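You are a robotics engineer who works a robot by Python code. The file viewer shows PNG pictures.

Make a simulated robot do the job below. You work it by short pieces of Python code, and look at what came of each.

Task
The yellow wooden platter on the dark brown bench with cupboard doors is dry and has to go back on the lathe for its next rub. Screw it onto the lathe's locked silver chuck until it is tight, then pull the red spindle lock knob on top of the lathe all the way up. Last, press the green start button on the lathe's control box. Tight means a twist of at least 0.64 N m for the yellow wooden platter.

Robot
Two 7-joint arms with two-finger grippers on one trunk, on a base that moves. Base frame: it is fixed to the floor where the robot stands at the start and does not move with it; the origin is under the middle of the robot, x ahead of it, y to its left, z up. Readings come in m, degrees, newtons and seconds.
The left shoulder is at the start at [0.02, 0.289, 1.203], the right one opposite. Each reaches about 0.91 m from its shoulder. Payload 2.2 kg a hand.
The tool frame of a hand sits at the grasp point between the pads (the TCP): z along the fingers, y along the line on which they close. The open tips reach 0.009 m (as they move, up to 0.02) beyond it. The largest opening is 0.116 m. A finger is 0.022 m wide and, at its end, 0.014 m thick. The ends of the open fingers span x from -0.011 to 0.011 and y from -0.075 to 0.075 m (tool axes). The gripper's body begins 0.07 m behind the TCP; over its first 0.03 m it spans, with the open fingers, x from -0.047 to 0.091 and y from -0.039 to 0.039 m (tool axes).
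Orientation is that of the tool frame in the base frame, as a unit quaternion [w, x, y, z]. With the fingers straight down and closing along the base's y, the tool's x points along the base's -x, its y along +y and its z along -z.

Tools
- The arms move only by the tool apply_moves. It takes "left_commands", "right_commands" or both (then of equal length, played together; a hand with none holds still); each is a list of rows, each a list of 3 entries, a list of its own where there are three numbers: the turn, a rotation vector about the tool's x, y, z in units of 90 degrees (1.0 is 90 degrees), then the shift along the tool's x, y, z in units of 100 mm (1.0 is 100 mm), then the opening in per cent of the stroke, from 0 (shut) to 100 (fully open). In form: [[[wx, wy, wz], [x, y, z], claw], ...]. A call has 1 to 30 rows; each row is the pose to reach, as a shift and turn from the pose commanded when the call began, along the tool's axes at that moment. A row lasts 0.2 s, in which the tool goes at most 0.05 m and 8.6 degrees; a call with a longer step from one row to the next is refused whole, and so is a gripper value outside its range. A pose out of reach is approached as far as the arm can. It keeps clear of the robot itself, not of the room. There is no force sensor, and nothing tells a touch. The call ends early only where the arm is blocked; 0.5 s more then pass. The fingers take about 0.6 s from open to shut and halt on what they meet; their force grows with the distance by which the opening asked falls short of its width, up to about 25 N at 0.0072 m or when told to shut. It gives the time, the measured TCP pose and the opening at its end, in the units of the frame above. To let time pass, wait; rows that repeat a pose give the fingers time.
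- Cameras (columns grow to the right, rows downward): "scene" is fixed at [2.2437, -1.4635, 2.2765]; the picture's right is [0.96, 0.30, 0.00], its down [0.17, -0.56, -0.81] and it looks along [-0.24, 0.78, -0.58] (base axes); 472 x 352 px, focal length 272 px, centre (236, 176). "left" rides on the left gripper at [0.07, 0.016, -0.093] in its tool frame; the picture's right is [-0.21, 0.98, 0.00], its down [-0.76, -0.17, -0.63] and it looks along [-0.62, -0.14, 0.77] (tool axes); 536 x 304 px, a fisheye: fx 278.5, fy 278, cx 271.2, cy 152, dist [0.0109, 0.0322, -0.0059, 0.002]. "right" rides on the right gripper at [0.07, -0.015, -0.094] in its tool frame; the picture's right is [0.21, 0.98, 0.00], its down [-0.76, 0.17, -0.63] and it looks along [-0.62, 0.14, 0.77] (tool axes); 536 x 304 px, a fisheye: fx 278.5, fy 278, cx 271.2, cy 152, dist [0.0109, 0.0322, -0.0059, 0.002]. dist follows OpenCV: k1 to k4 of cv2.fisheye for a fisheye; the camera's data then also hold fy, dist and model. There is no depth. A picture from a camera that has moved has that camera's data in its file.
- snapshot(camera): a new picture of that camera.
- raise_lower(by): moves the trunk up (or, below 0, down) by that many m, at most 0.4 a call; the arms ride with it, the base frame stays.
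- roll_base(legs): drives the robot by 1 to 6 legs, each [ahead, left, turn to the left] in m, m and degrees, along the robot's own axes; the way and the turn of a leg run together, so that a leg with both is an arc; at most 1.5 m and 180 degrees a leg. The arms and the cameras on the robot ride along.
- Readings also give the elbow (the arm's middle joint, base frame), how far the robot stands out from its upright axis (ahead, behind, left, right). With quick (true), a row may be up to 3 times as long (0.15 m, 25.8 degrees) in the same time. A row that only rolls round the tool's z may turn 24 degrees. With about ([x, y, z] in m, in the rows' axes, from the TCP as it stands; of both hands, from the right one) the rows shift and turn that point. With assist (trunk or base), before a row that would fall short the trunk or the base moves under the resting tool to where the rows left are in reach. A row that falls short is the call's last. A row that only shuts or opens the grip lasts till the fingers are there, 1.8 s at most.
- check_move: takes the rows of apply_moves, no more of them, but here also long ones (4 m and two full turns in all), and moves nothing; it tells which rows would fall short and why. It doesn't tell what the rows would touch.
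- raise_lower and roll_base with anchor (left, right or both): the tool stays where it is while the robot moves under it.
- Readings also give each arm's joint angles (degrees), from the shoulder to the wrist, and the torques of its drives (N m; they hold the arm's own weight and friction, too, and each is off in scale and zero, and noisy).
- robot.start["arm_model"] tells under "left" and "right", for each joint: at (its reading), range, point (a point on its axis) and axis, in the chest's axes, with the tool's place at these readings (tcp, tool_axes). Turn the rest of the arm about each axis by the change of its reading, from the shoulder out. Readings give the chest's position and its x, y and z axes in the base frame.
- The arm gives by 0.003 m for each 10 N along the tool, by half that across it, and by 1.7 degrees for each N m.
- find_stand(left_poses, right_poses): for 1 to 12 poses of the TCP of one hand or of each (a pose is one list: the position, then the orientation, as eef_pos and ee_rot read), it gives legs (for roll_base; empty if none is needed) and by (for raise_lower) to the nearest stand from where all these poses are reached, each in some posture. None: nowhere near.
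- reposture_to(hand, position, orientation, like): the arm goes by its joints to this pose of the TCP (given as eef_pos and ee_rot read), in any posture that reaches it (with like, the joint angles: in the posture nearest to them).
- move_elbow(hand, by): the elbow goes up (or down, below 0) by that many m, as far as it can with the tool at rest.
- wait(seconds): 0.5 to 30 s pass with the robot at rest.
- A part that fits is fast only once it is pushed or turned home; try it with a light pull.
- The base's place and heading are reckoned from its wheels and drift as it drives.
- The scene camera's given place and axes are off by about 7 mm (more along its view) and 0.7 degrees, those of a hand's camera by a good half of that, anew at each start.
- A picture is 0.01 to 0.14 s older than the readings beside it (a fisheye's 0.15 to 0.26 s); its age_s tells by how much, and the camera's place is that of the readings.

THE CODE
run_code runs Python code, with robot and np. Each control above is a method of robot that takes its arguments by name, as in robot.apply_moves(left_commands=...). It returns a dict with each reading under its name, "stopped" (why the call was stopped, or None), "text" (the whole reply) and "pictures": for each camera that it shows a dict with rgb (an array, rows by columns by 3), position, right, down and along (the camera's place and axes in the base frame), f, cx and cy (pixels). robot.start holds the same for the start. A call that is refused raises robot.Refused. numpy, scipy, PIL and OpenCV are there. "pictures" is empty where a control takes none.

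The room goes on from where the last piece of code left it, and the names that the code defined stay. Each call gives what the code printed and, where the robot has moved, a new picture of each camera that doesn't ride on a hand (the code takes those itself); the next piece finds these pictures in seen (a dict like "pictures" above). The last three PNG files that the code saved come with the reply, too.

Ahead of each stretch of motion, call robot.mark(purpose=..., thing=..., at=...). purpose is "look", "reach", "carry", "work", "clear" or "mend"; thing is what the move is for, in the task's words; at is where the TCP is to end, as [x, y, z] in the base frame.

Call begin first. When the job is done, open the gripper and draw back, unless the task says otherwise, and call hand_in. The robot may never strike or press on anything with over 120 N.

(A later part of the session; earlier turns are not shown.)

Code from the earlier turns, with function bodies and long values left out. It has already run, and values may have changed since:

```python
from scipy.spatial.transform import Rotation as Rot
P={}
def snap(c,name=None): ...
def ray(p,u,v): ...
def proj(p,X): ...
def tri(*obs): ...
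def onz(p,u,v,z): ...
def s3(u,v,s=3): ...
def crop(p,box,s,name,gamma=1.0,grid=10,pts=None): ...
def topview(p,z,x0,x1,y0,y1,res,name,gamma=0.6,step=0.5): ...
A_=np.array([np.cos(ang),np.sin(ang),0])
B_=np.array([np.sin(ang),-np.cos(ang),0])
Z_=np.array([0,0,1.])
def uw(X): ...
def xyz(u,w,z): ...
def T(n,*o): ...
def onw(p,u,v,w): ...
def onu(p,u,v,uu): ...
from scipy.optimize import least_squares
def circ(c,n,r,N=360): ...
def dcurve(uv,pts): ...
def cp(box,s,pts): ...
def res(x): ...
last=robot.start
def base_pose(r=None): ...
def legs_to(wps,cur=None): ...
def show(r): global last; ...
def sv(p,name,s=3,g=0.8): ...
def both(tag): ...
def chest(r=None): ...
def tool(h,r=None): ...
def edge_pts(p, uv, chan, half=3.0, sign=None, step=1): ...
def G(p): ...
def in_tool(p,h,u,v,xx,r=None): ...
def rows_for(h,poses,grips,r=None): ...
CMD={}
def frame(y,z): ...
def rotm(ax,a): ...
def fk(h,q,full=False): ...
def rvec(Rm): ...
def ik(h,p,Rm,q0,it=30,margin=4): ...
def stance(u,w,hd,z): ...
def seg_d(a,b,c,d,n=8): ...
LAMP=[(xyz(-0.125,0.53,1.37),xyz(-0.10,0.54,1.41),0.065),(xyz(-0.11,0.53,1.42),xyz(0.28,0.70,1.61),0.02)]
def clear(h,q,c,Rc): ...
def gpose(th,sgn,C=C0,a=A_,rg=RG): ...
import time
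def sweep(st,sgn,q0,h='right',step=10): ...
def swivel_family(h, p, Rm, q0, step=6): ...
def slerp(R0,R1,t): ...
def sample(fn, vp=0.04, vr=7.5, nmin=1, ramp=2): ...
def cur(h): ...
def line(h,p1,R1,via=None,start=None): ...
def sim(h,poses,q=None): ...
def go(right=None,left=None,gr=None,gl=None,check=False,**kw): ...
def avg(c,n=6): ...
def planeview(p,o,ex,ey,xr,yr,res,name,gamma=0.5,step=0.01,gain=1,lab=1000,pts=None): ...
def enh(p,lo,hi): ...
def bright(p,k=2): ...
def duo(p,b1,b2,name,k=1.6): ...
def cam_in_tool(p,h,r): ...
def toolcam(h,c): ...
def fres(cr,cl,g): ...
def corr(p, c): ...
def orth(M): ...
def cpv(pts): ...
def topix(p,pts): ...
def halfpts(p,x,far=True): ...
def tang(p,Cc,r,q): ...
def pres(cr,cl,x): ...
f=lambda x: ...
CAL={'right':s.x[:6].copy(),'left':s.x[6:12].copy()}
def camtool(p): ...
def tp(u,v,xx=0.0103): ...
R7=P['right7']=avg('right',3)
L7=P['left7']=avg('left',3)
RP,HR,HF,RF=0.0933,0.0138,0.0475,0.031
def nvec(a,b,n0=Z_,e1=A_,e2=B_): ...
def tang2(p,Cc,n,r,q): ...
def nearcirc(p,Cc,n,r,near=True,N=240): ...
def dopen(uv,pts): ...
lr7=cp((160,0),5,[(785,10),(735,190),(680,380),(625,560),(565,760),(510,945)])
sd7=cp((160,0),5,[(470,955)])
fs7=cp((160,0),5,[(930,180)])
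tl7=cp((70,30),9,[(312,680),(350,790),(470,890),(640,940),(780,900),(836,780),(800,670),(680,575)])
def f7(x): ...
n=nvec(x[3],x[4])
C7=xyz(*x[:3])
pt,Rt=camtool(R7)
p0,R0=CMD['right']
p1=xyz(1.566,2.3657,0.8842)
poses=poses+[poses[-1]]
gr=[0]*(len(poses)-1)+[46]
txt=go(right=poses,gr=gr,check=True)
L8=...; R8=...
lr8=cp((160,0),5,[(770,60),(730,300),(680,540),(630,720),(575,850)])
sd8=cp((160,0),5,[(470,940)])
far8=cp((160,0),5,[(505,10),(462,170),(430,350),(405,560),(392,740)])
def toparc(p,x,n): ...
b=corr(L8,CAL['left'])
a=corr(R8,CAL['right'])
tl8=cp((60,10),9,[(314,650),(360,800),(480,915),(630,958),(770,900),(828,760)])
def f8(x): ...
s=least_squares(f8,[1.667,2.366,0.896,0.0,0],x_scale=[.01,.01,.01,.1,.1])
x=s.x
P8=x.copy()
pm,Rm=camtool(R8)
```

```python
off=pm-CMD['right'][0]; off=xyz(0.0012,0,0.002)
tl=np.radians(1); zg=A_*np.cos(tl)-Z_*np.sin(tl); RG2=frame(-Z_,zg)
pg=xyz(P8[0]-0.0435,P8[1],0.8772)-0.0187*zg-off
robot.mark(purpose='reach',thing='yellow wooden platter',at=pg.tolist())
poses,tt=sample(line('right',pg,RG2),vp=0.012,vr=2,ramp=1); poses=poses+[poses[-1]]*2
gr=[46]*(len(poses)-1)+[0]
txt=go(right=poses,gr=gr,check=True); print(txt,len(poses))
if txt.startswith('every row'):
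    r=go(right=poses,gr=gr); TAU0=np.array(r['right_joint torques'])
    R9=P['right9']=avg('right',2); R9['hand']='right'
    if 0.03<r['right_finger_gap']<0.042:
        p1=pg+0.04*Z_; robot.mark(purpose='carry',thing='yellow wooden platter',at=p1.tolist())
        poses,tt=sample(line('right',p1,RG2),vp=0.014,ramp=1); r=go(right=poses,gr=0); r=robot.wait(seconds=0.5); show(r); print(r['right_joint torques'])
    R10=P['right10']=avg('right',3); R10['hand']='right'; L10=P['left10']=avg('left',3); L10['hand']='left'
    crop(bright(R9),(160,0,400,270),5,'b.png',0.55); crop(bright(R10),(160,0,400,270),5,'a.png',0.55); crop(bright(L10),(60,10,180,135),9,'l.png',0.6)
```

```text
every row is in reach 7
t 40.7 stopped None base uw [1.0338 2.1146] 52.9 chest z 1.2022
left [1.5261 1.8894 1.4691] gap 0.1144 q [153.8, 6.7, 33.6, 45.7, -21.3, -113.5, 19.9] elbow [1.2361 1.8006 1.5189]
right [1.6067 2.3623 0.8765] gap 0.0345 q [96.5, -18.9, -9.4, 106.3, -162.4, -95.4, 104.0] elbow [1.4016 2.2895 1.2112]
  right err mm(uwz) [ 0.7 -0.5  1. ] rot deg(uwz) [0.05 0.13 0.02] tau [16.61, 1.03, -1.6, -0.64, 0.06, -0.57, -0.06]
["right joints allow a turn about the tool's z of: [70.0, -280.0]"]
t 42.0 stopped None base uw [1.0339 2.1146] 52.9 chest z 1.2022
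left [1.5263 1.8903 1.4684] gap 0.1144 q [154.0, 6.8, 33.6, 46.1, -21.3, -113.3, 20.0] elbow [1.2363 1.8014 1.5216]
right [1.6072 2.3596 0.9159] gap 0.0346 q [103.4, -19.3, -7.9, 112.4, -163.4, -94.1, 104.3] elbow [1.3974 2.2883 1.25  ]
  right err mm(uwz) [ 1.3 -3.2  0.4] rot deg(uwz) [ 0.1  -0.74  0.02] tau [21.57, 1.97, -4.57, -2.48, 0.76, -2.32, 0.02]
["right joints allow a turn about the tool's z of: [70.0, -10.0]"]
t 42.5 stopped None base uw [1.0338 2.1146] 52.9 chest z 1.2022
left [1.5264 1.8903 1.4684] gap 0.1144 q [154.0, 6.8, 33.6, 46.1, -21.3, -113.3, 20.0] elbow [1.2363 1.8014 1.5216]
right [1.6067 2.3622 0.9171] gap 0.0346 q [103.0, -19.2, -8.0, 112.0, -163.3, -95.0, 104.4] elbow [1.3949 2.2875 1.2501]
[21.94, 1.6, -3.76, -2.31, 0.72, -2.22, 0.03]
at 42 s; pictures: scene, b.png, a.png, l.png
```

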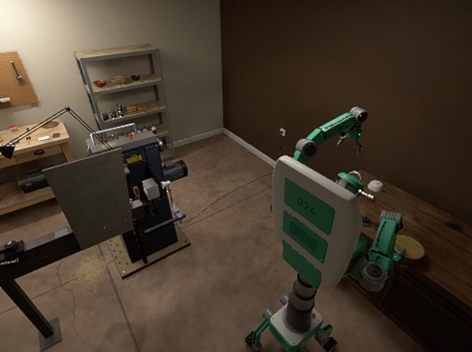

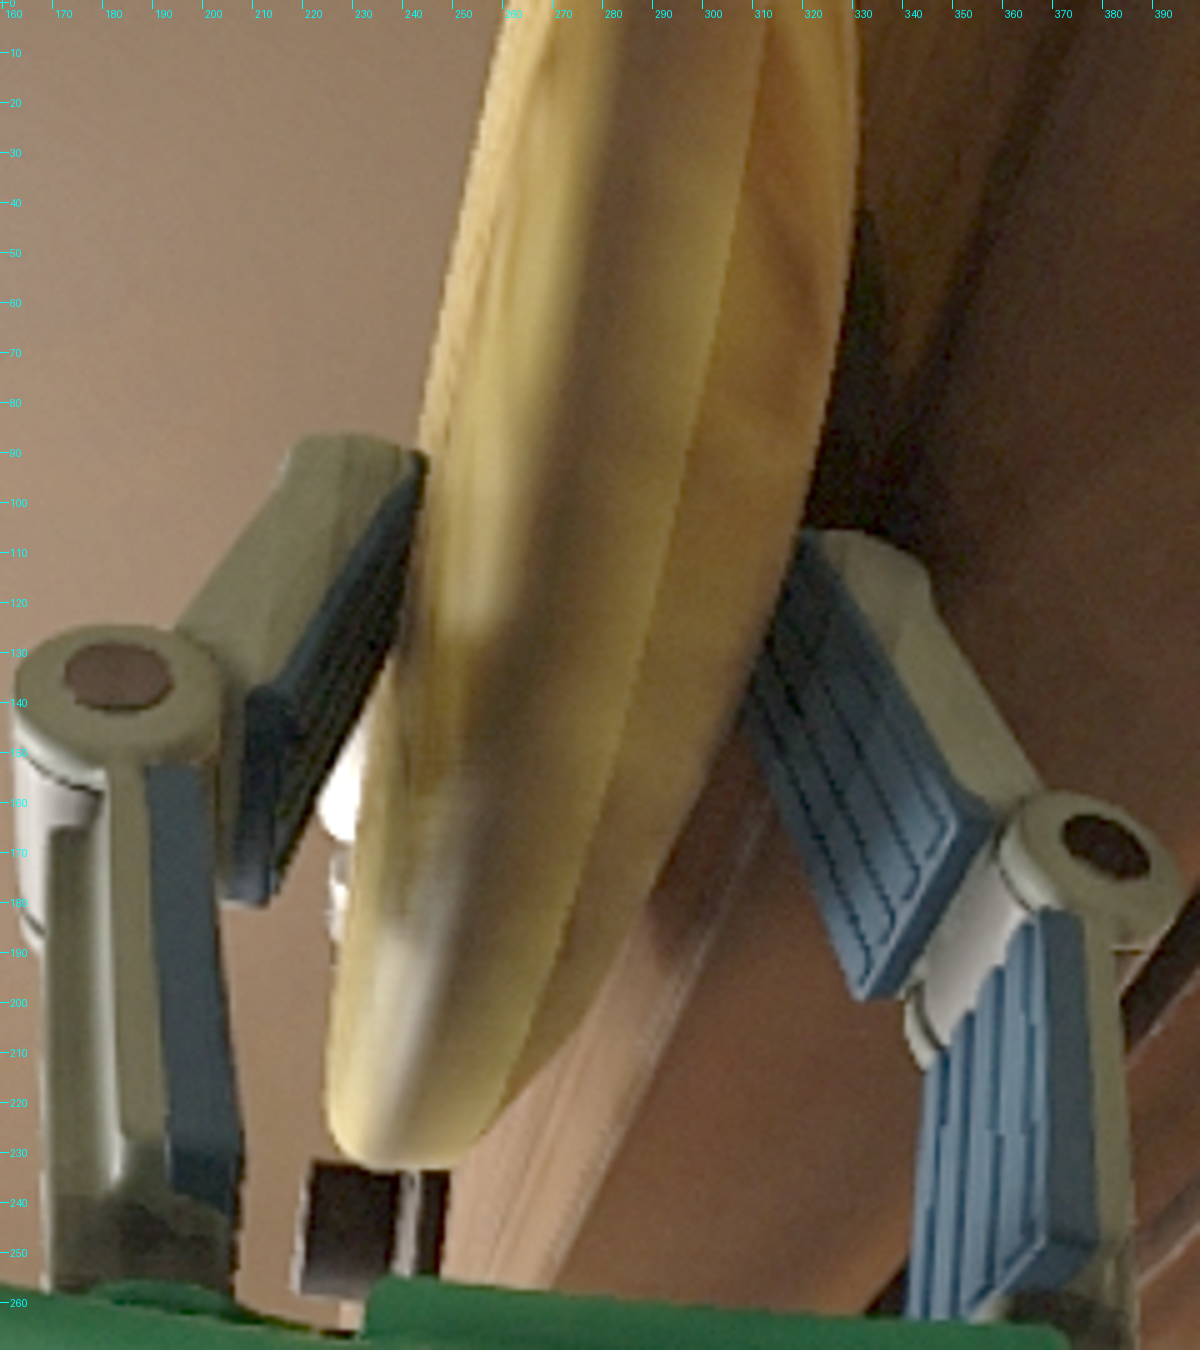

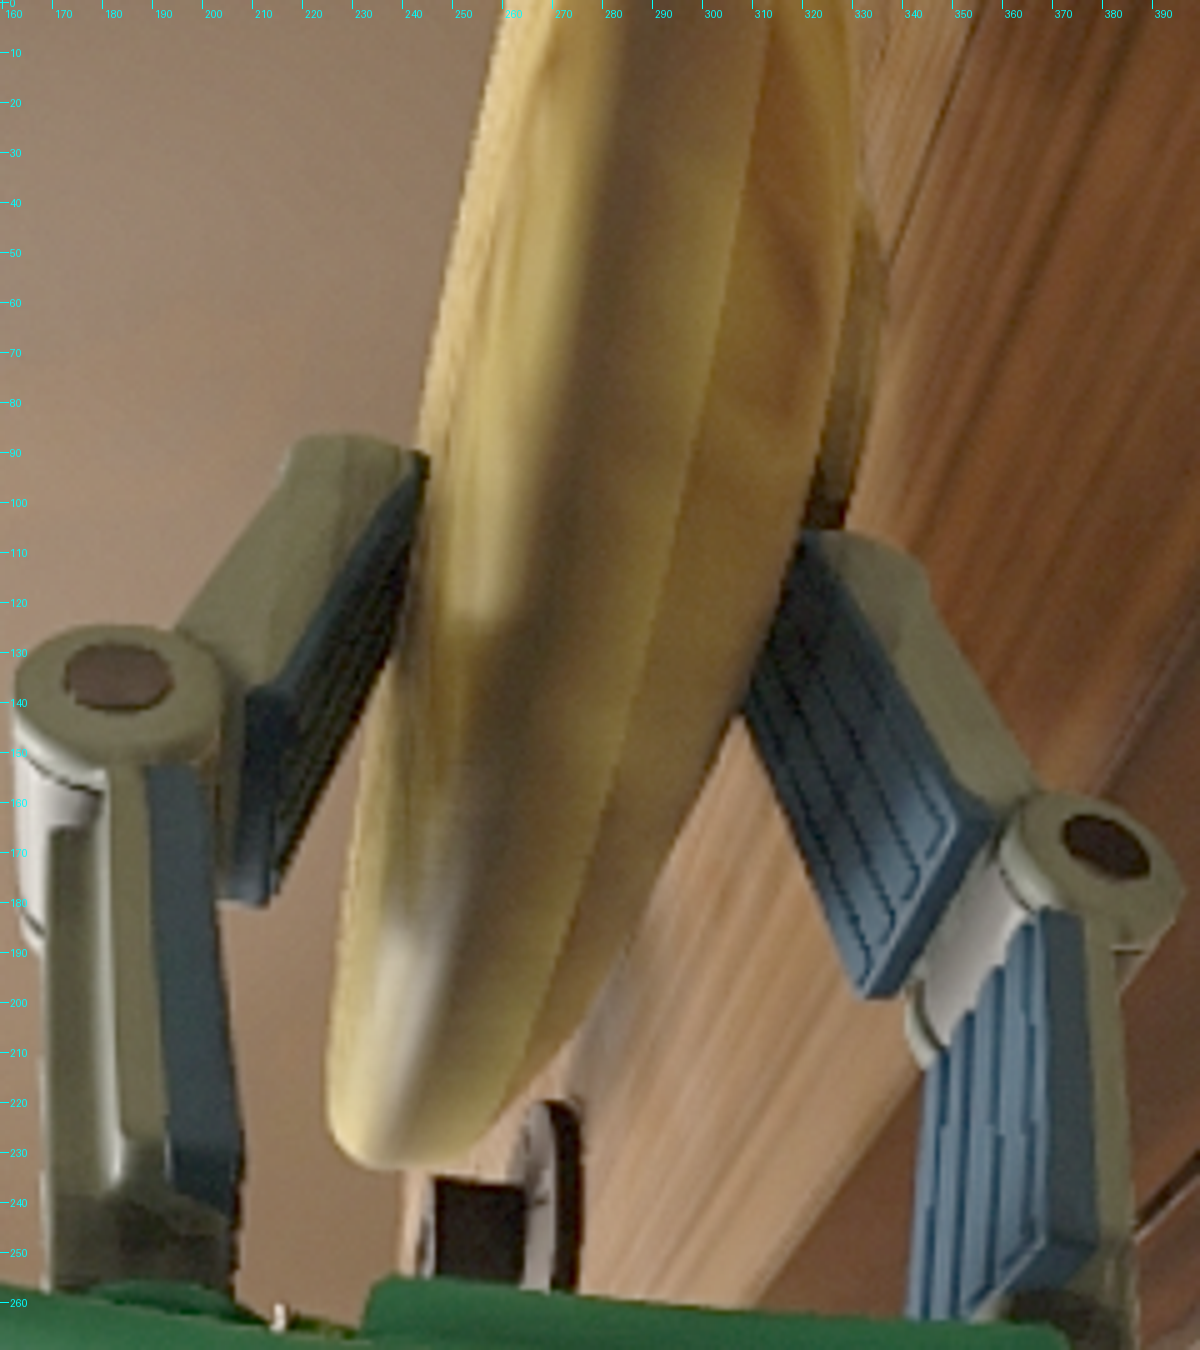

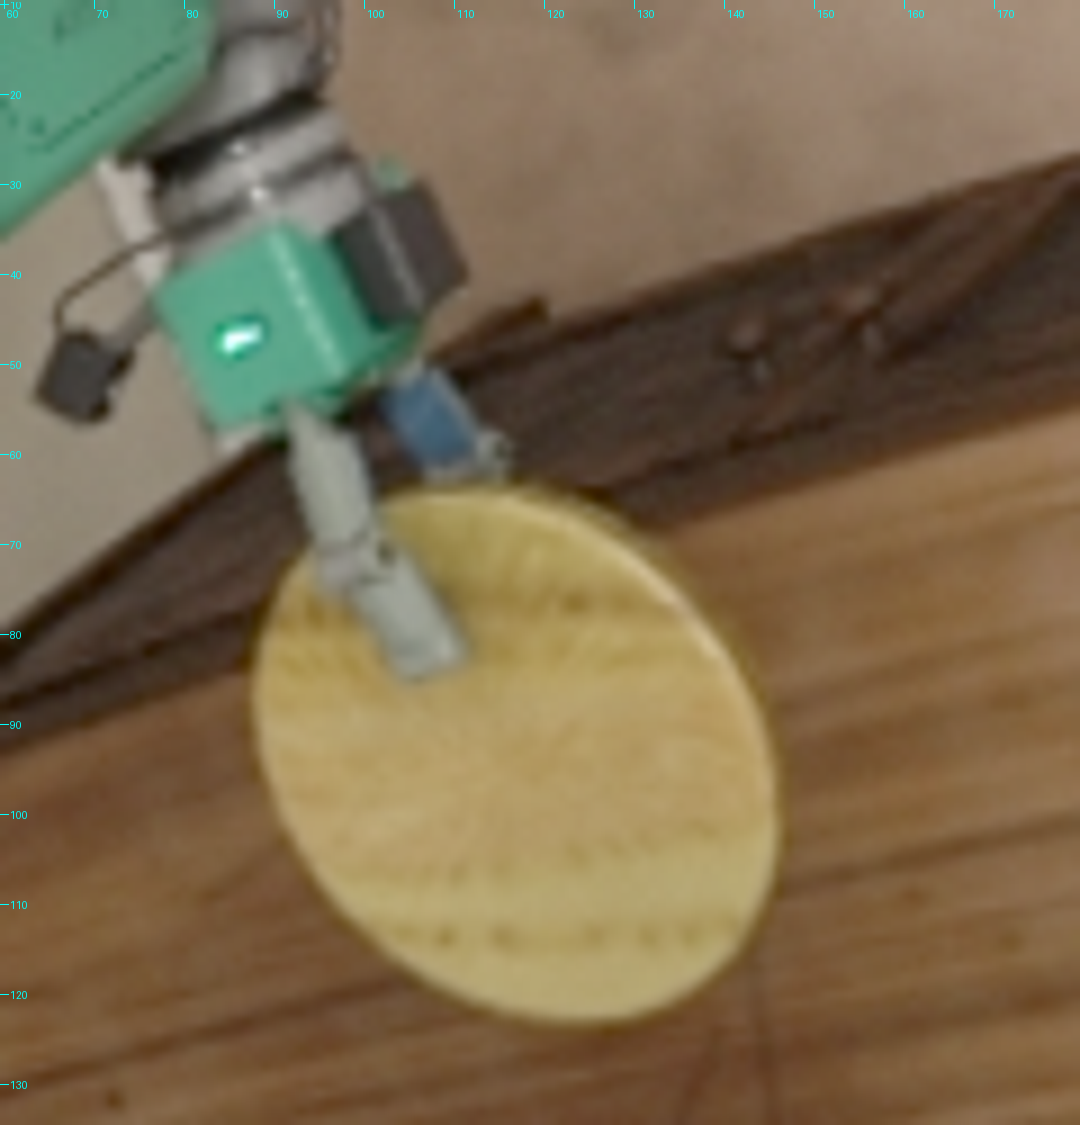

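```python
def boxd(Pw,lo,hi):
    Q=np.stack([Pw@A_,Pw@B_,Pw[:,2]],1); return np.linalg.norm(np.maximum(np.maximum(np.array(lo)-Q,Q-np.array(hi)),0),axis=1).min()
BOXES=[((0.33,0.217,0.985),(0.43,0.403,1.156)),((0.34,0.42,0),(0.83,0.78,1.25)),((0.38,0.465,1.2),(0.73,0.49,1.325)),((0.43,0.29,1.05),(0.75,0.42,1.09)),((-1,0.95,0.7),(0.5,1.1,0.93)),((0.03,1.02,0.7),(0.48,1.1,1.45)),((0.26,0.47,1.0),(0.35,0.68,1.21)),((0.2,0.513,1.043),(0.26,0.637,1.167))]
OFFW=np.zeros(3)
def clear(h,q,c,Rc,plat=False):
    t,Rt,pts,_=fk(h,q,True); W=pts@Rc.T+c-OFFW; t=Rc@t+c-OFFW; Rt=Rc@Rt; c=c-OFFW
    segs=[(W[1],W[3],0.055),(W[3],W[5],0.055),(W[5],t-0.07*Rt[:,2],0.05),(t-0.09*Rt[:,2],t-0.09*Rt[:,2]+0.07*Rt[:,0],0.035)]
    if plat:
        Cq=t+0.062*Rt[:,2]; X=circ(Cq,Rt[:,1],0.085,10); segs+=[(X[i],X[i-1],0.02) for i in range(10)]
    dl=min(seg_d(a,b,cc,d)-r-r2 for a,b,r in segs for cc,d,r2 in LAMP)
    dx=min(boxd(a+np.outer(np.linspace(0,1,8),b-a),lo,hi)-r for a,b,r in segs for lo,hi in BOXES)
    body=[(c+Rc@np.array([0.0,-0.12,0.0]),c+Rc@np.array([0.0,0.12,0.0]),0.13),(c+Rc@np.array([0,0,-0.8]),c+Rc@np.array([0.02,0,0.35]),0.09)]
    db=min(seg_d(a,b,cc,d)-r-r2 for a,b,r in segs[1:] for cc,d,r2 in body)
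    return dl,dx,db
def sweep2(st,q0,rg,uu,step=10,mn=0.035):
    c,Rc=stance(*st); res={}; C=xyz(uu,0.5746,1.105)
    p,Rm=gpose(0,1,C,rg=rg); q,ok=ik('right',Rc.T@(p-c),Rc.T@Rm,q0,60)
    if not ok or min(clear('right',q,c,Rc))<mn: return None
    res[0]=q
    for d in(1,-1):
        qq=q
        for th in range(d*step,d*181,d*step):
            p,Rm=gpose(th,1,C,rg=rg); q2,ok=ik('right',Rc.T@(p-c),Rc.T@Rm,qq,12)
            if not ok or min(clear('right',q2,c,Rc))<mn or np.abs(q2-qq).max()>24: break
            res[th]=qq=q2
    return res
t0=time.time(); out=[]
for us in (-0.04,0.02,0.08):
 for ws in (-0.06,-0.03,0,0.03):
  for hd in (-20,-8,4,16):
    ph=np.radians(52.7-hd); u=us+0.289*np.sin(ph)-0.016*np.cos(ph); w=ws-0.289*np.cos(ph)-0.016*np.sin(ph)
    if w<-0.21: continue
    for z in (1.08,1.14,1.2,1.27):
        r1=sweep2((u,w,hd,z),[140,5,-10,130,20,70,0],0.062,0.122); r2=sweep2((u,w,hd,z),[140,5,-10,130,20,70,0],0.088,0.135)
        if r1 and r2: out.append((min(max(r1)-min(r1),max(r2)-min(r2)),(min(r1),max(r1)),(min(r2),max(r2)),(us,ws),(round(float(u),2),round(float(w),2),hd,z),r1[min(r1)].round().astype(int).tolist(),r2[0].round().astype(int).tolist(),r2[max(r2)].round().astype(int).tolist()))
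out.sort(key=lambda x:-x[0])
for o in out[:25]: print(o)
print(time.time()-t0)
```

```text
(130, (-70, 100), (-30, 100), (0.02, -0.03), (0.26, -0.19, -8, 1.27), [59, -6, -66, 45, 90, 111, 16], [123, 4, -7, 127, 22, 92, 5], [118, 9, -33, 41, 25, -91, 1])
(130, (-30, 100), (-30, 100), (0.02, 0), (0.26, -0.16, -8, 1.2), [106, -14, -24, 116, 46, 109, 29], [136, 1, -7, 137, 23, 89, 4], [127, 5, -37, 47, 26, -95, -1])
(130, (-30, 110), (-30, 100), (0.02, 0), (0.26, -0.16, -8, 1.27), [95, -13, -24, 107, 50, 110, 29], [123, 3, -5, 132, 24, 97, 6], [124, 4, -35, 55, 26, -85, -2])
(130, (-30, 100), (-30, 100), (0.02, 0), (0.23, -0.2, 4, 1.14), [117, 1, -26, 122, 37, 110, 22], [148, 6, -18, 139, 23, 80, 1], [129, 17, -43, 35, 24, -105, 3])
(130, (-30, 100), (-30, 100), (0.02, 0), (0.23, -0.2, 4, 1.2), [105, -2, -27, 116, 45, 109, 28], [136, 8, -16, 137, 24, 89, 5], [128, 14, -44, 47, 26, -95, -1])
(130, (-30, 110), (-30, 100), (0.02, 0), (0.23, -0.2, 4, 1.27), [95, -1, -25, 107, 50, 110, 29], [123, 11, -13, 132, 25, 96, 9], [126, 14, -40, 55, 25, -85, -2])
(120, (-40, 90), (-30, 90), (0.02, -0.06), (0.29, -0.16, -20, 1.2), [99, -19, -25, 96, 44, 110, 22], [134, -3, 0, 127, 20, 82, 0], [125, -3, -30, 42, 26, -87, 0])
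(120, (-60, 90), (-30, 90), (0.02, -0.06), (0.29, -0.16, -20, 1.27), [68, -16, -50, 56, 69, 111, 18], [122, -3, 0, 122, 19, 89, 1], [123, -5, -28, 51, 27, -77, -2])
(120, (-30, 90), (-30, 90), (0.02, -0.03), (0.29, -0.13, -20, 1.14), [120, -11, -10, 117, 28, 111, 12], [146, -5, 1, 134, 21, 77, -1], [132, -5, -30, 46, 25, -91, 0])
(120, (-30, 100), (-20, 100), (0.02, -0.03), (0.29, -0.13, -20, 1.27), [97, -19, -20, 102, 43, 110, 23], [123, -4, 1, 127, 21, 93, 3], [118, -2, -28, 41, 26, -91, 1])
(120, (-40, 90), (-30, 90), (0.02, -0.03), (0.26, -0.19, -8, 1.14), [107, -12, -29, 108, 46, 109, 27], [146, 1, -10, 134, 21, 77, 0], [132, 3, -39, 46, 26, -91, 0])
(120, (-40, 100), (-30, 90), (0.02, -0.03), (0.26, -0.19, -8, 1.2), [98, -12, -29, 102, 50, 111, 27], [135, 2, -8, 132, 22, 85, 3], [131, 2, -37, 56, 26, -82, -2])
(120, (-20, 100), (-20, 100), (0.02, 0), (0.29, -0.1, -20, 1.2), [118, -9, -5, 124, 26, 111, 11], [136, -5, 3, 137, 23, 90, 2], [127, -4, -28, 48, 24, -95, 0])
(120, (-30, 90), (-30, 90), (0.08, -0.06), (0.35, -0.16, -20, 1.2), [106, -11, -22, 107, 31, 109, 24], [135, 2, -8, 129, 10, 84, 3], [129, 5, -18, 47, 11, -84, 0])
(120, (-40, 90), (-30, 90), (0.08, -0.06), (0.35, -0.16, -20, 1.27), [86, -15, -33, 88, 49, 110, 29], [122, 3, -7, 125, 11, 91, 4], [127, 5, -16, 55, 10, -73, 0])
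(120, (-30, 100), (-20, 100), (0.08, -0.03), (0.35, -0.13, -20, 1.27), [93, -17, -28, 104, 44, 110, 32], [123, 2, -6, 130, 12, 96, 5], [122, 7, -16, 45, 10, -88, 1])
(120, (-30, 100), (-20, 100), (0.08, -0.03), (0.32, -0.19, -8, 1.27), [93, -5, -29, 104, 44, 110, 32], [123, 10, -14, 130, 13, 95, 8], [124, 17, -22, 45, 9, -88, 1])
(110, (-70, 100), (-70, 40), (-0.04, 0), (0.17, -0.2, 4, 1.27), [59, -4, -63, 51, 94, 111, 13], [123, 5, -7, 127, 34, 92, 5], [151, 5, -14, 123, 48, 25, -25])
(110, (-40, 90), (-30, 80), (0.02, -0.06), (0.29, -0.16, -20, 1.14), [108, -18, -22, 102, 40, 109, 21], [144, -4, -1, 129, 20, 74, -2], [136, -8, -30, 56, 26, -77, -2])
(110, (-30, 100), (-20, 90), (0.02, -0.03), (0.29, -0.13, -20, 1.2), [108, -19, -18, 111, 38, 109, 22], [135, -4, 1, 132, 21, 86, 1], [131, -7, -29, 56, 26, -82, -2])
(110, (-20, 110), (-10, 100), (0.02, 0), (0.29, -0.1, -20, 1.27), [105, -17, -13, 116, 36, 110, 21], [123, -5, 2, 132, 23, 98, 4], [124, -6, -28, 55, 27, -85, -3])
(110, (-40, 90), (-30, 80), (0.08, -0.06), (0.35, -0.16, -20, 1.14), [107, -14, -27, 104, 37, 111, 27], [145, 2, -8, 131, 10, 76, 1], [141, 2, -20, 59, 12, -73, -1])
(110, (-20, 100), (-20, 90), (0.08, -0.03), (0.35, -0.13, -20, 1.2), [119, 4, -8, 121, 11, 111, 6], [135, 1, -7, 135, 11, 88, 4], [136, 3, -19, 59, 11, -78, -1])
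(110, (-30, 100), (-20, 90), (0.08, -0.03), (0.32, -0.19, -8, 1.2), [105, -3, -27, 113, 36, 111, 29], [136, 8, -16, 135, 12, 88, 5], [137, 12, -27, 59, 10, -78, 0])
(110, (-20, 110), (-10, 100), (0.08, 0), (0.35, -0.1, -20, 1.27), [102, -15, -20, 118, 34, 111, 29], [122, 2, -5, 134, 13, 101, 6], [129, 5, -17, 59, 10, -81, 0])
13.62866473197937
at 42 s; pictures: none, as the robot has not moved
```

```python
t0=time.time(); out=[]
for us in (0.12,0.16,0.2,0.25):
 for ws in (-0.06,-0.03,0,0.03):
  for hd in (-30,-15,0):
    ph=np.radians(52.7-hd); u=us+0.289*np.sin(ph)-0.016*np.cos(ph); w=ws-0.289*np.cos(ph)-0.016*np.sin(ph)
    if w<-0.25: continue
    for z in (1.1,1.2,1.28):
      for j3 in (0,25):
        r1=sweep2((u,w,hd,z),[135,15,j3,130,-15,80,0],0.062,0.122); r2=sweep2((u,w,hd,z),[135,15,j3,130,-15,80,0],0.088,0.135)
        if r1 and r2: out.append((min(max(r1)-min(r1),max(r2)-min(r2)),(min(r1),max(r1)),(min(r2),max(r2)),(us,ws),(round(float(u),2),round(float(w),2),hd,z),r1[min(r1)].round().astype(int).tolist(),r2[0].round().astype(int).tolist(),r2[max(r2)].round().astype(int).tolist()))
out.sort(key=lambda x:-x[0])
for o in out[:30]: print(o)
print(time.time()-t0)
```

```text
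(180, (-70, 110), (-70, 110), (0.16, 0), (0.44, -0.05, -30, 1.28), [47, 36, 92, 56, -97, 111, -28], [121, 17, -3, 134, -9, 103, -8], [116, 7, -8, 37, 3, -99, -3])
(180, (-70, 110), (-70, 110), (0.16, 0), (0.44, -0.05, -30, 1.28), [47, 36, 92, 56, -97, 111, -28], [122, 22, -1, 134, -12, 102, -14], [116, 5, -15, 37, 9, -100, -6])
(180, (-70, 110), (-70, 110), (0.16, 0), (0.42, -0.12, -15, 1.28), [37, 46, 107, 56, -97, 111, -28], [126, 33, -11, 134, -11, 102, -12], [117, 19, -21, 37, 8, -100, -5])
(180, (-70, 110), (-70, 110), (0.25, 0.03), (0.53, -0.02, -30, 1.28), [40, 45, 100, 60, -100, 111, -21], [124, 26, -18, 135, -25, 104, -4], [123, 24, 12, 48, -24, -96, 0])
(180, (-70, 110), (-70, 110), (0.25, 0.03), (0.53, -0.02, -30, 1.28), [40, 45, 100, 60, -100, 111, -21], [126, 32, -16, 135, -28, 101, -11], [123, 21, 6, 48, -18, -95, -3])
(170, (-80, 100), (-80, 90), (0.16, -0.03), (0.44, -0.08, -30, 1.2), [54, 32, 95, 47, -99, 111, -23], [138, 23, -2, 135, -9, 88, -15], [136, 1, -18, 60, 12, -78, -9])
(170, (-70, 100), (-70, 100), (0.16, -0.03), (0.44, -0.08, -30, 1.28), [50, 31, 89, 46, -92, 111, -22], [122, 22, 0, 129, -11, 97, -13], [122, 4, -15, 47, 10, -86, -7])
(170, (-80, 100), (-80, 90), (0.16, -0.03), (0.42, -0.15, -15, 1.2), [47, 44, 107, 47, -99, 111, -23], [144, 32, -15, 135, -9, 88, -15], [137, 11, -29, 60, 12, -78, -9])
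(170, (-70, 100), (-70, 100), (0.16, -0.03), (0.42, -0.15, -15, 1.28), [42, 42, 101, 45, -92, 111, -22], [126, 33, -10, 129, -10, 97, -11], [124, 17, -23, 47, 9, -86, -6])
(170, (-80, 100), (-80, 90), (0.2, -0.03), (0.48, -0.08, -30, 1.2), [53, 35, 97, 46, -99, 111, -18], [138, 18, -12, 134, -14, 87, -5], [137, 14, -2, 59, -9, -78, -1])
(170, (-80, 100), (-80, 90), (0.2, -0.03), (0.48, -0.08, -30, 1.2), [53, 35, 97, 46, -99, 111, -18], [140, 27, -8, 134, -16, 85, -14], [137, 9, -10, 59, 0, -77, -6])
(170, (-70, 100), (-70, 100), (0.2, -0.03), (0.48, -0.08, -30, 1.28), [49, 33, 90, 44, -91, 111, -17], [123, 20, -8, 128, -14, 96, -5], [122, 14, 1, 46, -9, -86, -2])
(170, (-70, 100), (-70, 100), (0.2, -0.03), (0.48, -0.08, -30, 1.28), [49, 33, 90, 44, -91, 111, -17], [124, 26, -5, 128, -17, 95, -11], [122, 11, -6, 46, -2, -86, -5])
(170, (-70, 100), (-70, 100), (0.2, -0.03), (0.46, -0.15, -15, 1.28), [41, 44, 103, 44, -91, 111, -17], [126, 30, -19, 128, -13, 97, -3], [126, 27, -7, 46, -10, -86, -1])
(170, (-70, 100), (-70, 100), (0.2, -0.03), (0.46, -0.15, -15, 1.28), [41, 44, 103, 44, -91, 111, -17], [129, 36, -16, 128, -16, 95, -10], [125, 24, -14, 46, -3, -86, -5])
(170, (-70, 110), (-70, 100), (0.2, 0), (0.48, -0.05, -30, 1.28), [46, 38, 94, 55, -97, 111, -23], [123, 20, -9, 133, -15, 101, -6], [130, 15, 0, 59, -10, -80, -1])
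(170, (-70, 110), (-70, 100), (0.2, 0), (0.48, -0.05, -30, 1.28), [46, 38, 94, 55, -97, 111, -23], [124, 26, -7, 133, -19, 100, -12], [129, 11, -7, 59, -3, -80, -5])
(170, (-70, 110), (-70, 100), (0.25, 0), (0.53, -0.05, -30, 1.28), [44, 41, 96, 51, -96, 111, -16], [124, 25, -16, 131, -23, 99, -4], [128, 25, 10, 56, -24, -83, 1])
(170, (-70, 110), (-70, 100), (0.25, 0), (0.53, -0.05, -30, 1.28), [44, 41, 96, 51, -96, 111, -16], [126, 32, -14, 131, -26, 96, -10], [129, 21, 4, 56, -17, -82, -2])
(160, (-70, 90), (-70, 90), (0.16, -0.06), (0.44, -0.11, -30, 1.2), [65, 35, 71, 56, -78, 111, -26], [137, 22, -1, 130, -8, 83, -14], [129, 3, -17, 47, 11, -83, -7])
(160, (-70, 90), (-70, 90), (0.16, -0.06), (0.42, -0.18, -15, 1.2), [59, 49, 81, 56, -78, 111, -26], [143, 32, -13, 130, -8, 83, -15], [131, 14, -28, 47, 12, -83, -8])
(160, (-70, 90), (-70, 90), (0.2, -0.06), (0.48, -0.11, -30, 1.2), [65, 38, 71, 55, -78, 111, -22], [137, 18, -10, 129, -13, 83, -4], [130, 13, -1, 46, -8, -84, -2])
(160, (-70, 90), (-70, 90), (0.2, -0.06), (0.48, -0.11, -30, 1.2), [65, 38, 71, 55, -78, 111, -22], [139, 26, -6, 129, -15, 81, -13], [130, 10, -9, 46, 1, -83, -6])
(160, (-70, 90), (-70, 90), (0.2, -0.06), (0.46, -0.18, -15, 1.2), [58, 51, 81, 55, -78, 111, -22], [142, 26, -23, 129, -12, 83, -3], [134, 25, -10, 46, -9, -84, -2])
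(160, (-70, 90), (-70, 90), (0.2, -0.06), (0.46, -0.18, -15, 1.2), [58, 51, 81, 55, -78, 111, -22], [145, 35, -20, 129, -15, 81, -13], [133, 21, -20, 46, 1, -83, -6])
(160, (-70, 90), (-70, 90), (0.25, -0.06), (0.53, -0.11, -30, 1.2), [64, 41, 70, 51, -76, 111, -15], [139, 22, -17, 127, -20, 81, -2], [129, 21, 9, 42, -21, -87, -2])
(160, (-70, 90), (-70, 90), (0.25, -0.06), (0.53, -0.11, -30, 1.2), [64, 41, 70, 51, -76, 111, -15], [141, 31, -13, 127, -23, 78, -11], [129, 18, 0, 42, -11, -86, -6])
(160, (-70, 100), (-70, 90), (0.25, -0.03), (0.53, -0.08, -30, 1.2), [62, 47, 76, 62, -83, 111, -21], [140, 23, -19, 132, -22, 85, -3], [137, 23, 8, 56, -23, -81, 1])
(160, (-70, 100), (-70, 90), (0.25, -0.03), (0.53, -0.08, -30, 1.2), [62, 47, 76, 62, -83, 111, -21], [143, 31, -15, 132, -24, 81, -11], [137, 19, -1, 56, -13, -79, -4])
(160, (-70, 100), (-60, 100), (0.25, -0.03), (0.53, -0.08, -30, 1.28), [48, 35, 91, 39, -90, 111, -10], [124, 24, -15, 126, -21, 94, -3], [121, 22, 12, 42, -22, -89, -2])
48.53657937049866
at 42 s; pictures: none, as the robot has not moved
```

```python
c,Rc=chest()
qB=np.array([160,6,0,88,0,78,-90.]); tB,RB=fk('right',qB); pB=c+Rc@tB; RB=Rc@RB
print('B',uw(pB),'z axis',uw(RB[:,2]),'y',uw(RB[:,1]),'wrist',uw(c+Rc@fk('right',qB,True)[2][5]))
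pA=xyz(1.70,2.40,1.34)
poses,tt=sample(line('right',pA,RG2,via=xyz(1.61,2.37,1.12)),vp=0.04,ramp=3); print(len(poses))
ss=sim('right',poses)
for o in ss[::2]+ss[-1:]: print(o)
print(go(right=poses,gr=0,check=True))
qA=np.array(ss[-1][0],float)
for t in np.linspace(0,1,9):
    q=qA+(qB-qA)*t; tt_,Rt=fk('right',q); Rt=Rc@Rt; g=Rt.T@np.array([0,0,-1.])
    print(round(t,2),uw(c+Rc@tt_),'gravity in tool',g.round(2))
```

```text
B [1.6426 2.4661 1.6362] z axis [0.4999 0.1012 0.8602] y [ 0.8655 -0.0212 -0.5005] wrist [1.5388 2.445  1.4576]
14
([104, -20, -9, 113, -163, -94, 105], True, [1.4, 2.28, 1.26])
([112, -22, -9, 118, -163, -91, 107], False, [1.38, 2.27, 1.3])
([125, -22, -6, 123, -163, -84, 106], False, [1.35, 2.27, 1.37])
([138, -22, -4, 125, -163, -73, 104], False, [1.3, 2.27, 1.43])
([151, 24, 20, 123, -163, -66, 52], False, [1.24, 2.54, 1.48])
([122, 51, 65, 116, -163, -60, 7], False, [1.28, 2.67, 1.33])
([125, 49, 66, 110, -159, -56, 3], True, [1.28, 2.66, 1.34])
([126, 49, 67, 109, -157, -55, 2], True, [1.28, 2.66, 1.35])
right hand would fall short: row 4, 5, 6, 7, 8, 9, 10, 11, 12, 13, 14 (row 4: the arm would meet the robot's body; short by 0.035 m and 0.0 degrees; another posture of the arm reaches the last pose; with assist the robot looks for a place from which the rows are in reach)
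0.0 [1.6988 2.4002 1.341 ] gravity in tool [0.   1.   0.02]
0.12 [1.6989 2.3354 1.2769] gravity in tool [-0.04  0.96  0.29]
0.25 [1.6848 2.2854 1.2443] gravity in tool [0.05 0.91 0.42]
0.38 [1.6774 2.2525 1.2486] gravity in tool [0.16 0.9  0.39]
0.5 [1.6872 2.2419 1.2869] gravity in tool [0.23 0.94 0.24]
0.62 [1.7093 2.2607 1.3535] gravity in tool [ 0.23  0.97 -0.01]
0.75 [1.7245 2.3115 1.4414] gravity in tool [ 0.16  0.94 -0.31]
0.88 [1.708  2.3865 1.5409] gravity in tool [ 0.08  0.78 -0.62]
1.0 [1.6426 2.4661 1.6362] gravity in tool [ 0.1   0.5  -0.86]
at 42 s; pictures: scene
```

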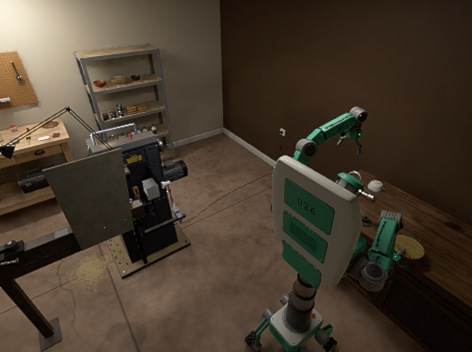

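```python
best=None
for yaw in (15,25):
  for pA in (xyz(1.70,2.33,1.25),xyz(1.72,2.32,1.32)):
    RA=rotm(Z_,np.radians(yaw))@RG2
    poses,tt=sample(line('right',pA,RA,via=xyz(1.63,2.35,1.08)),vp=0.04,ramp=3)
    ss=sim('right',poses); print(yaw,uw(pA),len(poses),all(o[1] for o in ss),ss[3],ss[-1],go(right=poses,gr=0,check=True)[:150])
```

```text
15 [1.7  2.33 1.25] 12 False ([118, -22, -6, 119, -163, -88, 105], False, [1.37, 2.27, 1.33]) ([55, 33, 146, 111, -163, -56, -52], False, [1.33, 2.59, 1.04]) right hand would fall short: row 3, 4, 5, 6, 7, 8, 9, 10, 11, 12 (row 3: the arm would meet the robot's body; short by 0.023 m and 1.0 degrees; anothe
15 [1.72 2.32 1.32] 14 False ([118, -22, -6, 118, -163, -88, 105], False, [1.37, 2.27, 1.33]) ([70, 34, 138, 104, -157, -57, -48], True, [1.36, 2.59, 1.12]) right hand would fall short: row 3, 4, 5, 6, 7, 8, 9, 10, 11, 12, 13, 14 (row 3: the arm would meet the robot's body; short by 0.021 m and 1.0 degrees
25 [1.7  2.33 1.25] 12 False ([117, -22, -5, 118, -163, -89, 105], False, [1.37, 2.27, 1.33]) ([75, 50, 118, 109, -155, -36, -34], True, [1.31, 2.66, 1.15]) right hand would fall short: row 3, 4, 5, 6, 7, 8, 9, 10, 11, 12 (row 3: the arm would meet the robot's body; short by 0.031 m and 2.0 degrees; anothe
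25 [1.72 2.32 1.32] 14 False ([117, -22, -5, 118, -163, -89, 105], False, [1.37, 2.27, 1.33]) ([81, 44, 122, 102, -143, -40, -45], True, [1.34, 2.64, 1.17]) right hand would fall short: row 3, 4, 5, 6, 7, 8, 9, 10, 11, 12, 13, 14 (row 3: the arm would meet the robot's body; short by 0.03 m and 2.0 degrees;
at 42 s; pictures: scene
```

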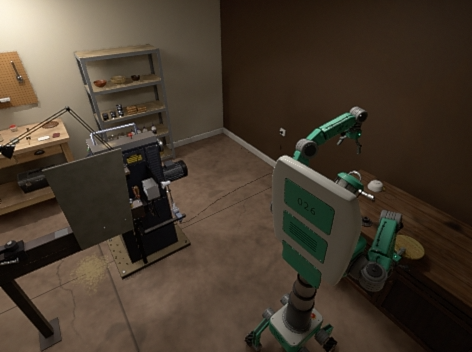

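```python
def mk(yaw,pA,via):
    RA=rotm(Z_,np.radians(yaw))@RG2
    poses,tt=sample(line('right',pA,RA,via=via),vp=0.04,ramp=3); return poses
for yaw,pA,via in [(10,xyz(1.72,2.44,1.32),xyz(1.64,2.41,1.05)),(18,xyz(1.72,2.40,1.32),xyz(1.64,2.39,1.05)),(5,xyz(1.72,2.47,1.32),xyz(1.64,2.44,1.05))]:
    poses=mk(yaw,pA,via); ss=sim('right',poses); print(yaw,uw(pA),len(poses),all(o[1] for o in ss),ss[3],ss[7],ss[-1],go(right=poses,gr=0,check=True)[:150])
    qA=np.array(ss[-1][0],float)
    for t in np.linspace(0,1,7):
        q=qA+(qB-qA)*t; tt_,Rt=fk('right',q); Rt=Rc@Rt; g=Rt.T@np.array([0,0,-1.])
        print('   ',round(t,2),uw(c+Rc@tt_),'gravity in tool',g.round(2))
```

```text
10 [1.72 2.44 1.32] 14 False ([115, -22, -11, 117, -163, -88, 109], False, [1.38, 2.27, 1.32]) ([135, -22, -9, 118, -163, -70, 106], False, [1.32, 2.27, 1.42]) ([66, 46, 144, 104, -150, -52, -53], True, [1.31, 2.65, 1.12]) right hand would fall short: row 3, 4, 5, 6, 7, 8, 9, 10, 11, 12, 13, 14 (row 3: the arm would meet the robot's body; short by 0.024 m and 1.0 degrees
    0.0 [1.7206 2.444  1.3169] gravity in tool [0.   1.   0.02]
    0.17 [1.6825 2.2207 1.3152] gravity in tool [0.02 1.   0.01]
    0.33 [1.6235 2.0927 1.3047] gravity in tool [ 0.13  0.99 -0.01]
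    0.5 [1.6221 2.0553 1.2979] gravity in tool [ 0.24  0.97 -0.07]
    0.67 [1.6856 2.11   1.3271] gravity in tool [ 0.24  0.95 -0.19]
    0.83 [1.736  2.2643 1.4416] gravity in tool [ 0.12  0.87 -0.47]
    1.0 [1.6426 2.4661 1.6362] gravity in tool [ 0.1   0.5  -0.86]
18 [1.72 2.4  1.32] 14 False ([115, -22, -9, 117, -163, -89, 108], False, [1.38, 2.27, 1.32]) ([137, -22, -5, 118, -163, -71, 104], False, [1.31, 2.27, 1.43]) ([79, 51, 124, 103, -144, -41, -45], True, [1.3, 2.67, 1.17]) right hand would fall short: row 3, 4, 5, 6, 7, 8, 9, 10, 11, 12, 13, 14 (row 3: the arm would meet the robot's body; short by 0.029 m and 2.0 degrees
    0.0 [1.7205 2.3941 1.3147] gravity in tool [-0.01  1.    0.03]
    0.17 [1.6834 2.2233 1.2966] gravity in tool [0.07 1.   0.06]
    0.33 [1.6466 2.13   1.2906] gravity in tool [0.19 0.98 0.02]
    0.5 [1.6575 2.1104 1.3009] gravity in tool [ 0.27  0.96 -0.08]
    0.67 [1.7088 2.1677 1.348 ] gravity in tool [ 0.24  0.94 -0.23]
    0.83 [1.7351 2.3013 1.4629] gravity in tool [ 0.13  0.85 -0.52]
    1.0 [1.6426 2.4661 1.6362] gravity in tool [ 0.1   0.5  -0.86]
5 [1.72 2.47 1.32] 14 False ([114, -22, -13, 117, -163, -88, 111], False, [1.38, 2.27, 1.31]) ([133, -22, -13, 117, -163, -71, 109], False, [1.32, 2.27, 1.41]) ([66, 47, 144, 104, -153, -54, -51], True, [1.3, 2.66, 1.12]) right hand would fall short: row 3, 4, 5, 6, 7, 8, 9, 10, 11, 12, 13, 14 (row 3: the arm would meet the robot's body; short by 0.019 m and 0.0 degrees
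    0.0 [1.7213 2.465  1.3169] gravity in tool [-0.    1.    0.02]
    0.17 [1.6898 2.2348 1.312 ] gravity in tool [0.01 1.   0.03]
    0.33 [1.6295 2.1006 1.301 ] gravity in tool [0.12 0.99 0.01]
    0.5 [1.6243 2.0596 1.2953] gravity in tool [ 0.23  0.97 -0.05]
    0.67 [1.6856 2.1116 1.3258] gravity in tool [ 0.24  0.95 -0.18]
    0.83 [1.736  2.2644 1.4409] gravity in tool [ 0.12  0.87 -0.47]
    1.0 [1.6426 2.4661 1.6362] gravity in tool [ 0.1   0.5  -0.86]
at 42 s; pictures: scene
```

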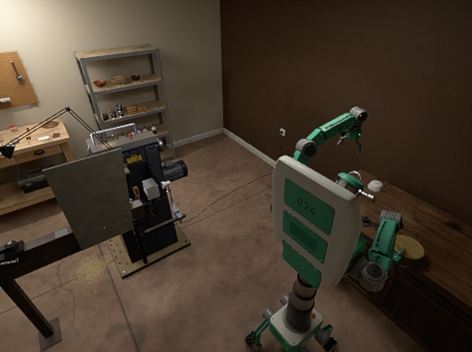

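```python
def jpath(h,qa,qb):
    c,Rc=chest(); p0,R0=cur(h); t0,Rt0=fk(h,qa); dp=p0-(c+Rc@t0); dR=(Rc@Rt0).T@R0
    def fn(s):
        t,Rt=fk(h,qa+(qb-qa)*s); return c+Rc@t+dp,Rc@Rt@dR
    return fn
q0=np.array(last['right_joint angles'])
for qA in ([140,0,0,105,-145,-45,80],[140,5,0,103,-135,-45,70],[145,0,-5,100,-140,-35,70]):
    qA=np.array(qA,float)
    from scipy.optimize import minimize_scalar
    qA[6]=minimize_scalar(lambda a:abs((Rc@fk('right',np.r_[qA[:6],a])[1])[2,0]),bounds=(20,120),method='bounded').x
    poses,tt=sample(jpath('right',q0,qA),vp=0.04,ramp=3); ss=sim('right',poses)
    print(qA.round(),len(poses),all(o[1] for o in ss),ss[-1],go(right=poses,gr=0,check=True)[:150])
    for p_,R__ in poses[::3]+poses[-1:]: print('   ',uw(p_),'z',uw(R__[:,2]).round(2),'g',(R__.T@-Z_).round(2))
```

```text
[ 140.    0.    0.  105. -145.  -45.   70.] 11 True ([139, -11, -10, 104, -148, -38, 85], True, [1.32, 2.34, 1.45]) every row is in reach
    [1.6116 2.3679 0.9208] z [ 1.    0.02 -0.02] g [-0.01  1.    0.02]
    [1.657  2.4135 0.9736] z [ 0.98  0.2  -0.04] g [-0.07  1.    0.04]
    [1.6996 2.466  1.0613] z [ 0.91  0.38 -0.13] g [-0.08  0.99  0.13]
    [1.7166 2.4866 1.1399] z [ 0.88  0.41 -0.24] g [-0.01  0.97  0.24]
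    [1.7176 2.4874 1.1491] z [ 0.88  0.4  -0.25] g [-0.    0.97  0.25]
[ 140.    5.    0.  103. -135.  -45.   61.] 11 True ([138, -8, -12, 102, -137, -35, 76], True, [1.32, 2.36, 1.45]) every row is in reach
    [1.6115 2.3692 0.9207] z [ 1.    0.02 -0.02] g [-0.01  1.    0.02]
    [1.6545 2.4278 0.9722] z [ 0.97  0.25 -0.03] g [-0.1   1.    0.03]
    [1.6921 2.5026 1.0562] z [ 0.86  0.49 -0.13] g [-0.11  0.99  0.13]
    [1.7073 2.5386 1.1357] z [ 0.8   0.53 -0.29] g [-0.02  0.96  0.29]
    [1.7084 2.5403 1.1454] z [ 0.8   0.52 -0.31] g [-0.    0.95  0.31]
[ 145.    0.   -5.  100. -140.  -35.   65.] 13 True ([143, -9, -14, 99, -145, -28, 79], True, [1.3, 2.35, 1.47]) every row is in reach
    [1.6119 2.368  0.9207] z [ 1.    0.02 -0.02] g [-0.01  1.    0.02]
    [1.659  2.4147 0.9728] z [ 0.98  0.19 -0.03] g [-0.09  1.    0.03]
    [1.7039 2.4739 1.057 ] z [ 0.92  0.38 -0.08] g [-0.12  0.99  0.08]
    [1.7272 2.5172 1.1578] z [ 0.86  0.47 -0.19] g [-0.06  0.98  0.19]
    [1.7305 2.5274 1.213 ] z [ 0.86  0.44 -0.26] g [-0.    0.97  0.26]
    [1.7305 2.5274 1.213 ] z [ 0.86  0.44 -0.26] g [-0.    0.97  0.26]
at 42 s; pictures: scene
```

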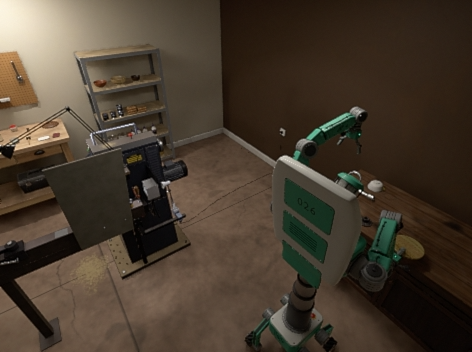

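```python
qA=np.array([148,0,0,100,-146,-46,70.]); qA[6]=minimize_scalar(lambda a:abs((Rc@fk('right',np.r_[qA[:6],a])[1])[2,0]),bounds=(20,120),method='bounded').x
poses,tt=sample(jpath('right',q0,qA),vp=0.04,ramp=3); ss=sim('right',poses); txt=go(right=poses,gr=0,check=True); print(len(poses),ss[-1],txt)
qa=np.array(ss[-1][0],float)
for t in np.linspace(0,1,7):
    q=qa+(qB-qa)*t; tt_,Rt=fk('right',q); Rt=Rc@Rt; print('   ',round(t,2),uw(c+Rc@tt_),'g',(Rt.T@-Z_).round(2))
def quat(Rm): q=Rot.from_matrix(Rm).as_quat(); return [float(q[3]),float(q[0]),float(q[1]),float(q[2])]
if txt.startswith('every row'):
    robot.mark(purpose='carry',thing='yellow wooden platter',at=pB.tolist())
    r=go(right=poses,gr=0)
    try:
        r=robot.reposture_to(hand='right',position=pB.tolist(),orientation=quat(RB),like=qB.tolist()); CMD.clear(); show(r); print(r['text'])
    except robot.Refused as e: print('refused',e)
    R11=P['right11']=avg('right',2); R11['hand']='right'; crop(bright(R11,1.3),(160,0,400,270),5,'a.png',0.55)
```

```text
14 ([146, -13, -12, 99, -148, -38, 83], True, [1.28, 2.33, 1.48]) every row is in reach
    0.0 [1.7414 2.4816 1.2869] g [0.   1.   0.02]
    0.17 [1.7268 2.4905 1.2416] g [-0.04  0.93  0.36]
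    0.33 [1.725  2.439  1.2288] g [0.08 0.83 0.55]
    0.5 [1.7355 2.3695 1.2836] g [0.25 0.87 0.42]
    0.67 [1.7383 2.3365 1.4017] g [ 0.23  0.97 -0.01]
    0.83 [1.7103 2.3721 1.5388] g [ 0.06  0.85 -0.53]
    1.0 [1.6426 2.4661 1.6362] g [ 0.1   0.5  -0.86]
t 46.4 stopped None base uw [1.0338 2.1146] 52.9 chest z 1.2017
left [1.527  1.8918 1.4675] gap 0.1144 q [153.9, 6.7, 33.5, 45.8, -21.2, -113.5, 19.9] elbow [1.2335 1.8012 1.5179]
right [1.7385 2.4853 1.2869] gap 0.0346 q [148.1, -9.2, -8.4, 100.6, -147.3, -40.2, 77.5] elbow [1.2704 2.3503 1.4914]
  right err mm(uwz) [-0.4 -1.3  1.9] rot deg(uwz) [-0.1  -0.16  0.26] tau [22.04, 1.03, -4.15, -10.92, -0.52, -2.32, -0.04]
["right joints allow a turn about the tool's z of: [170.0, -20.0]"]
refused it found no way there; nothing moved
at 46 s; pictures: scene, a.png
```

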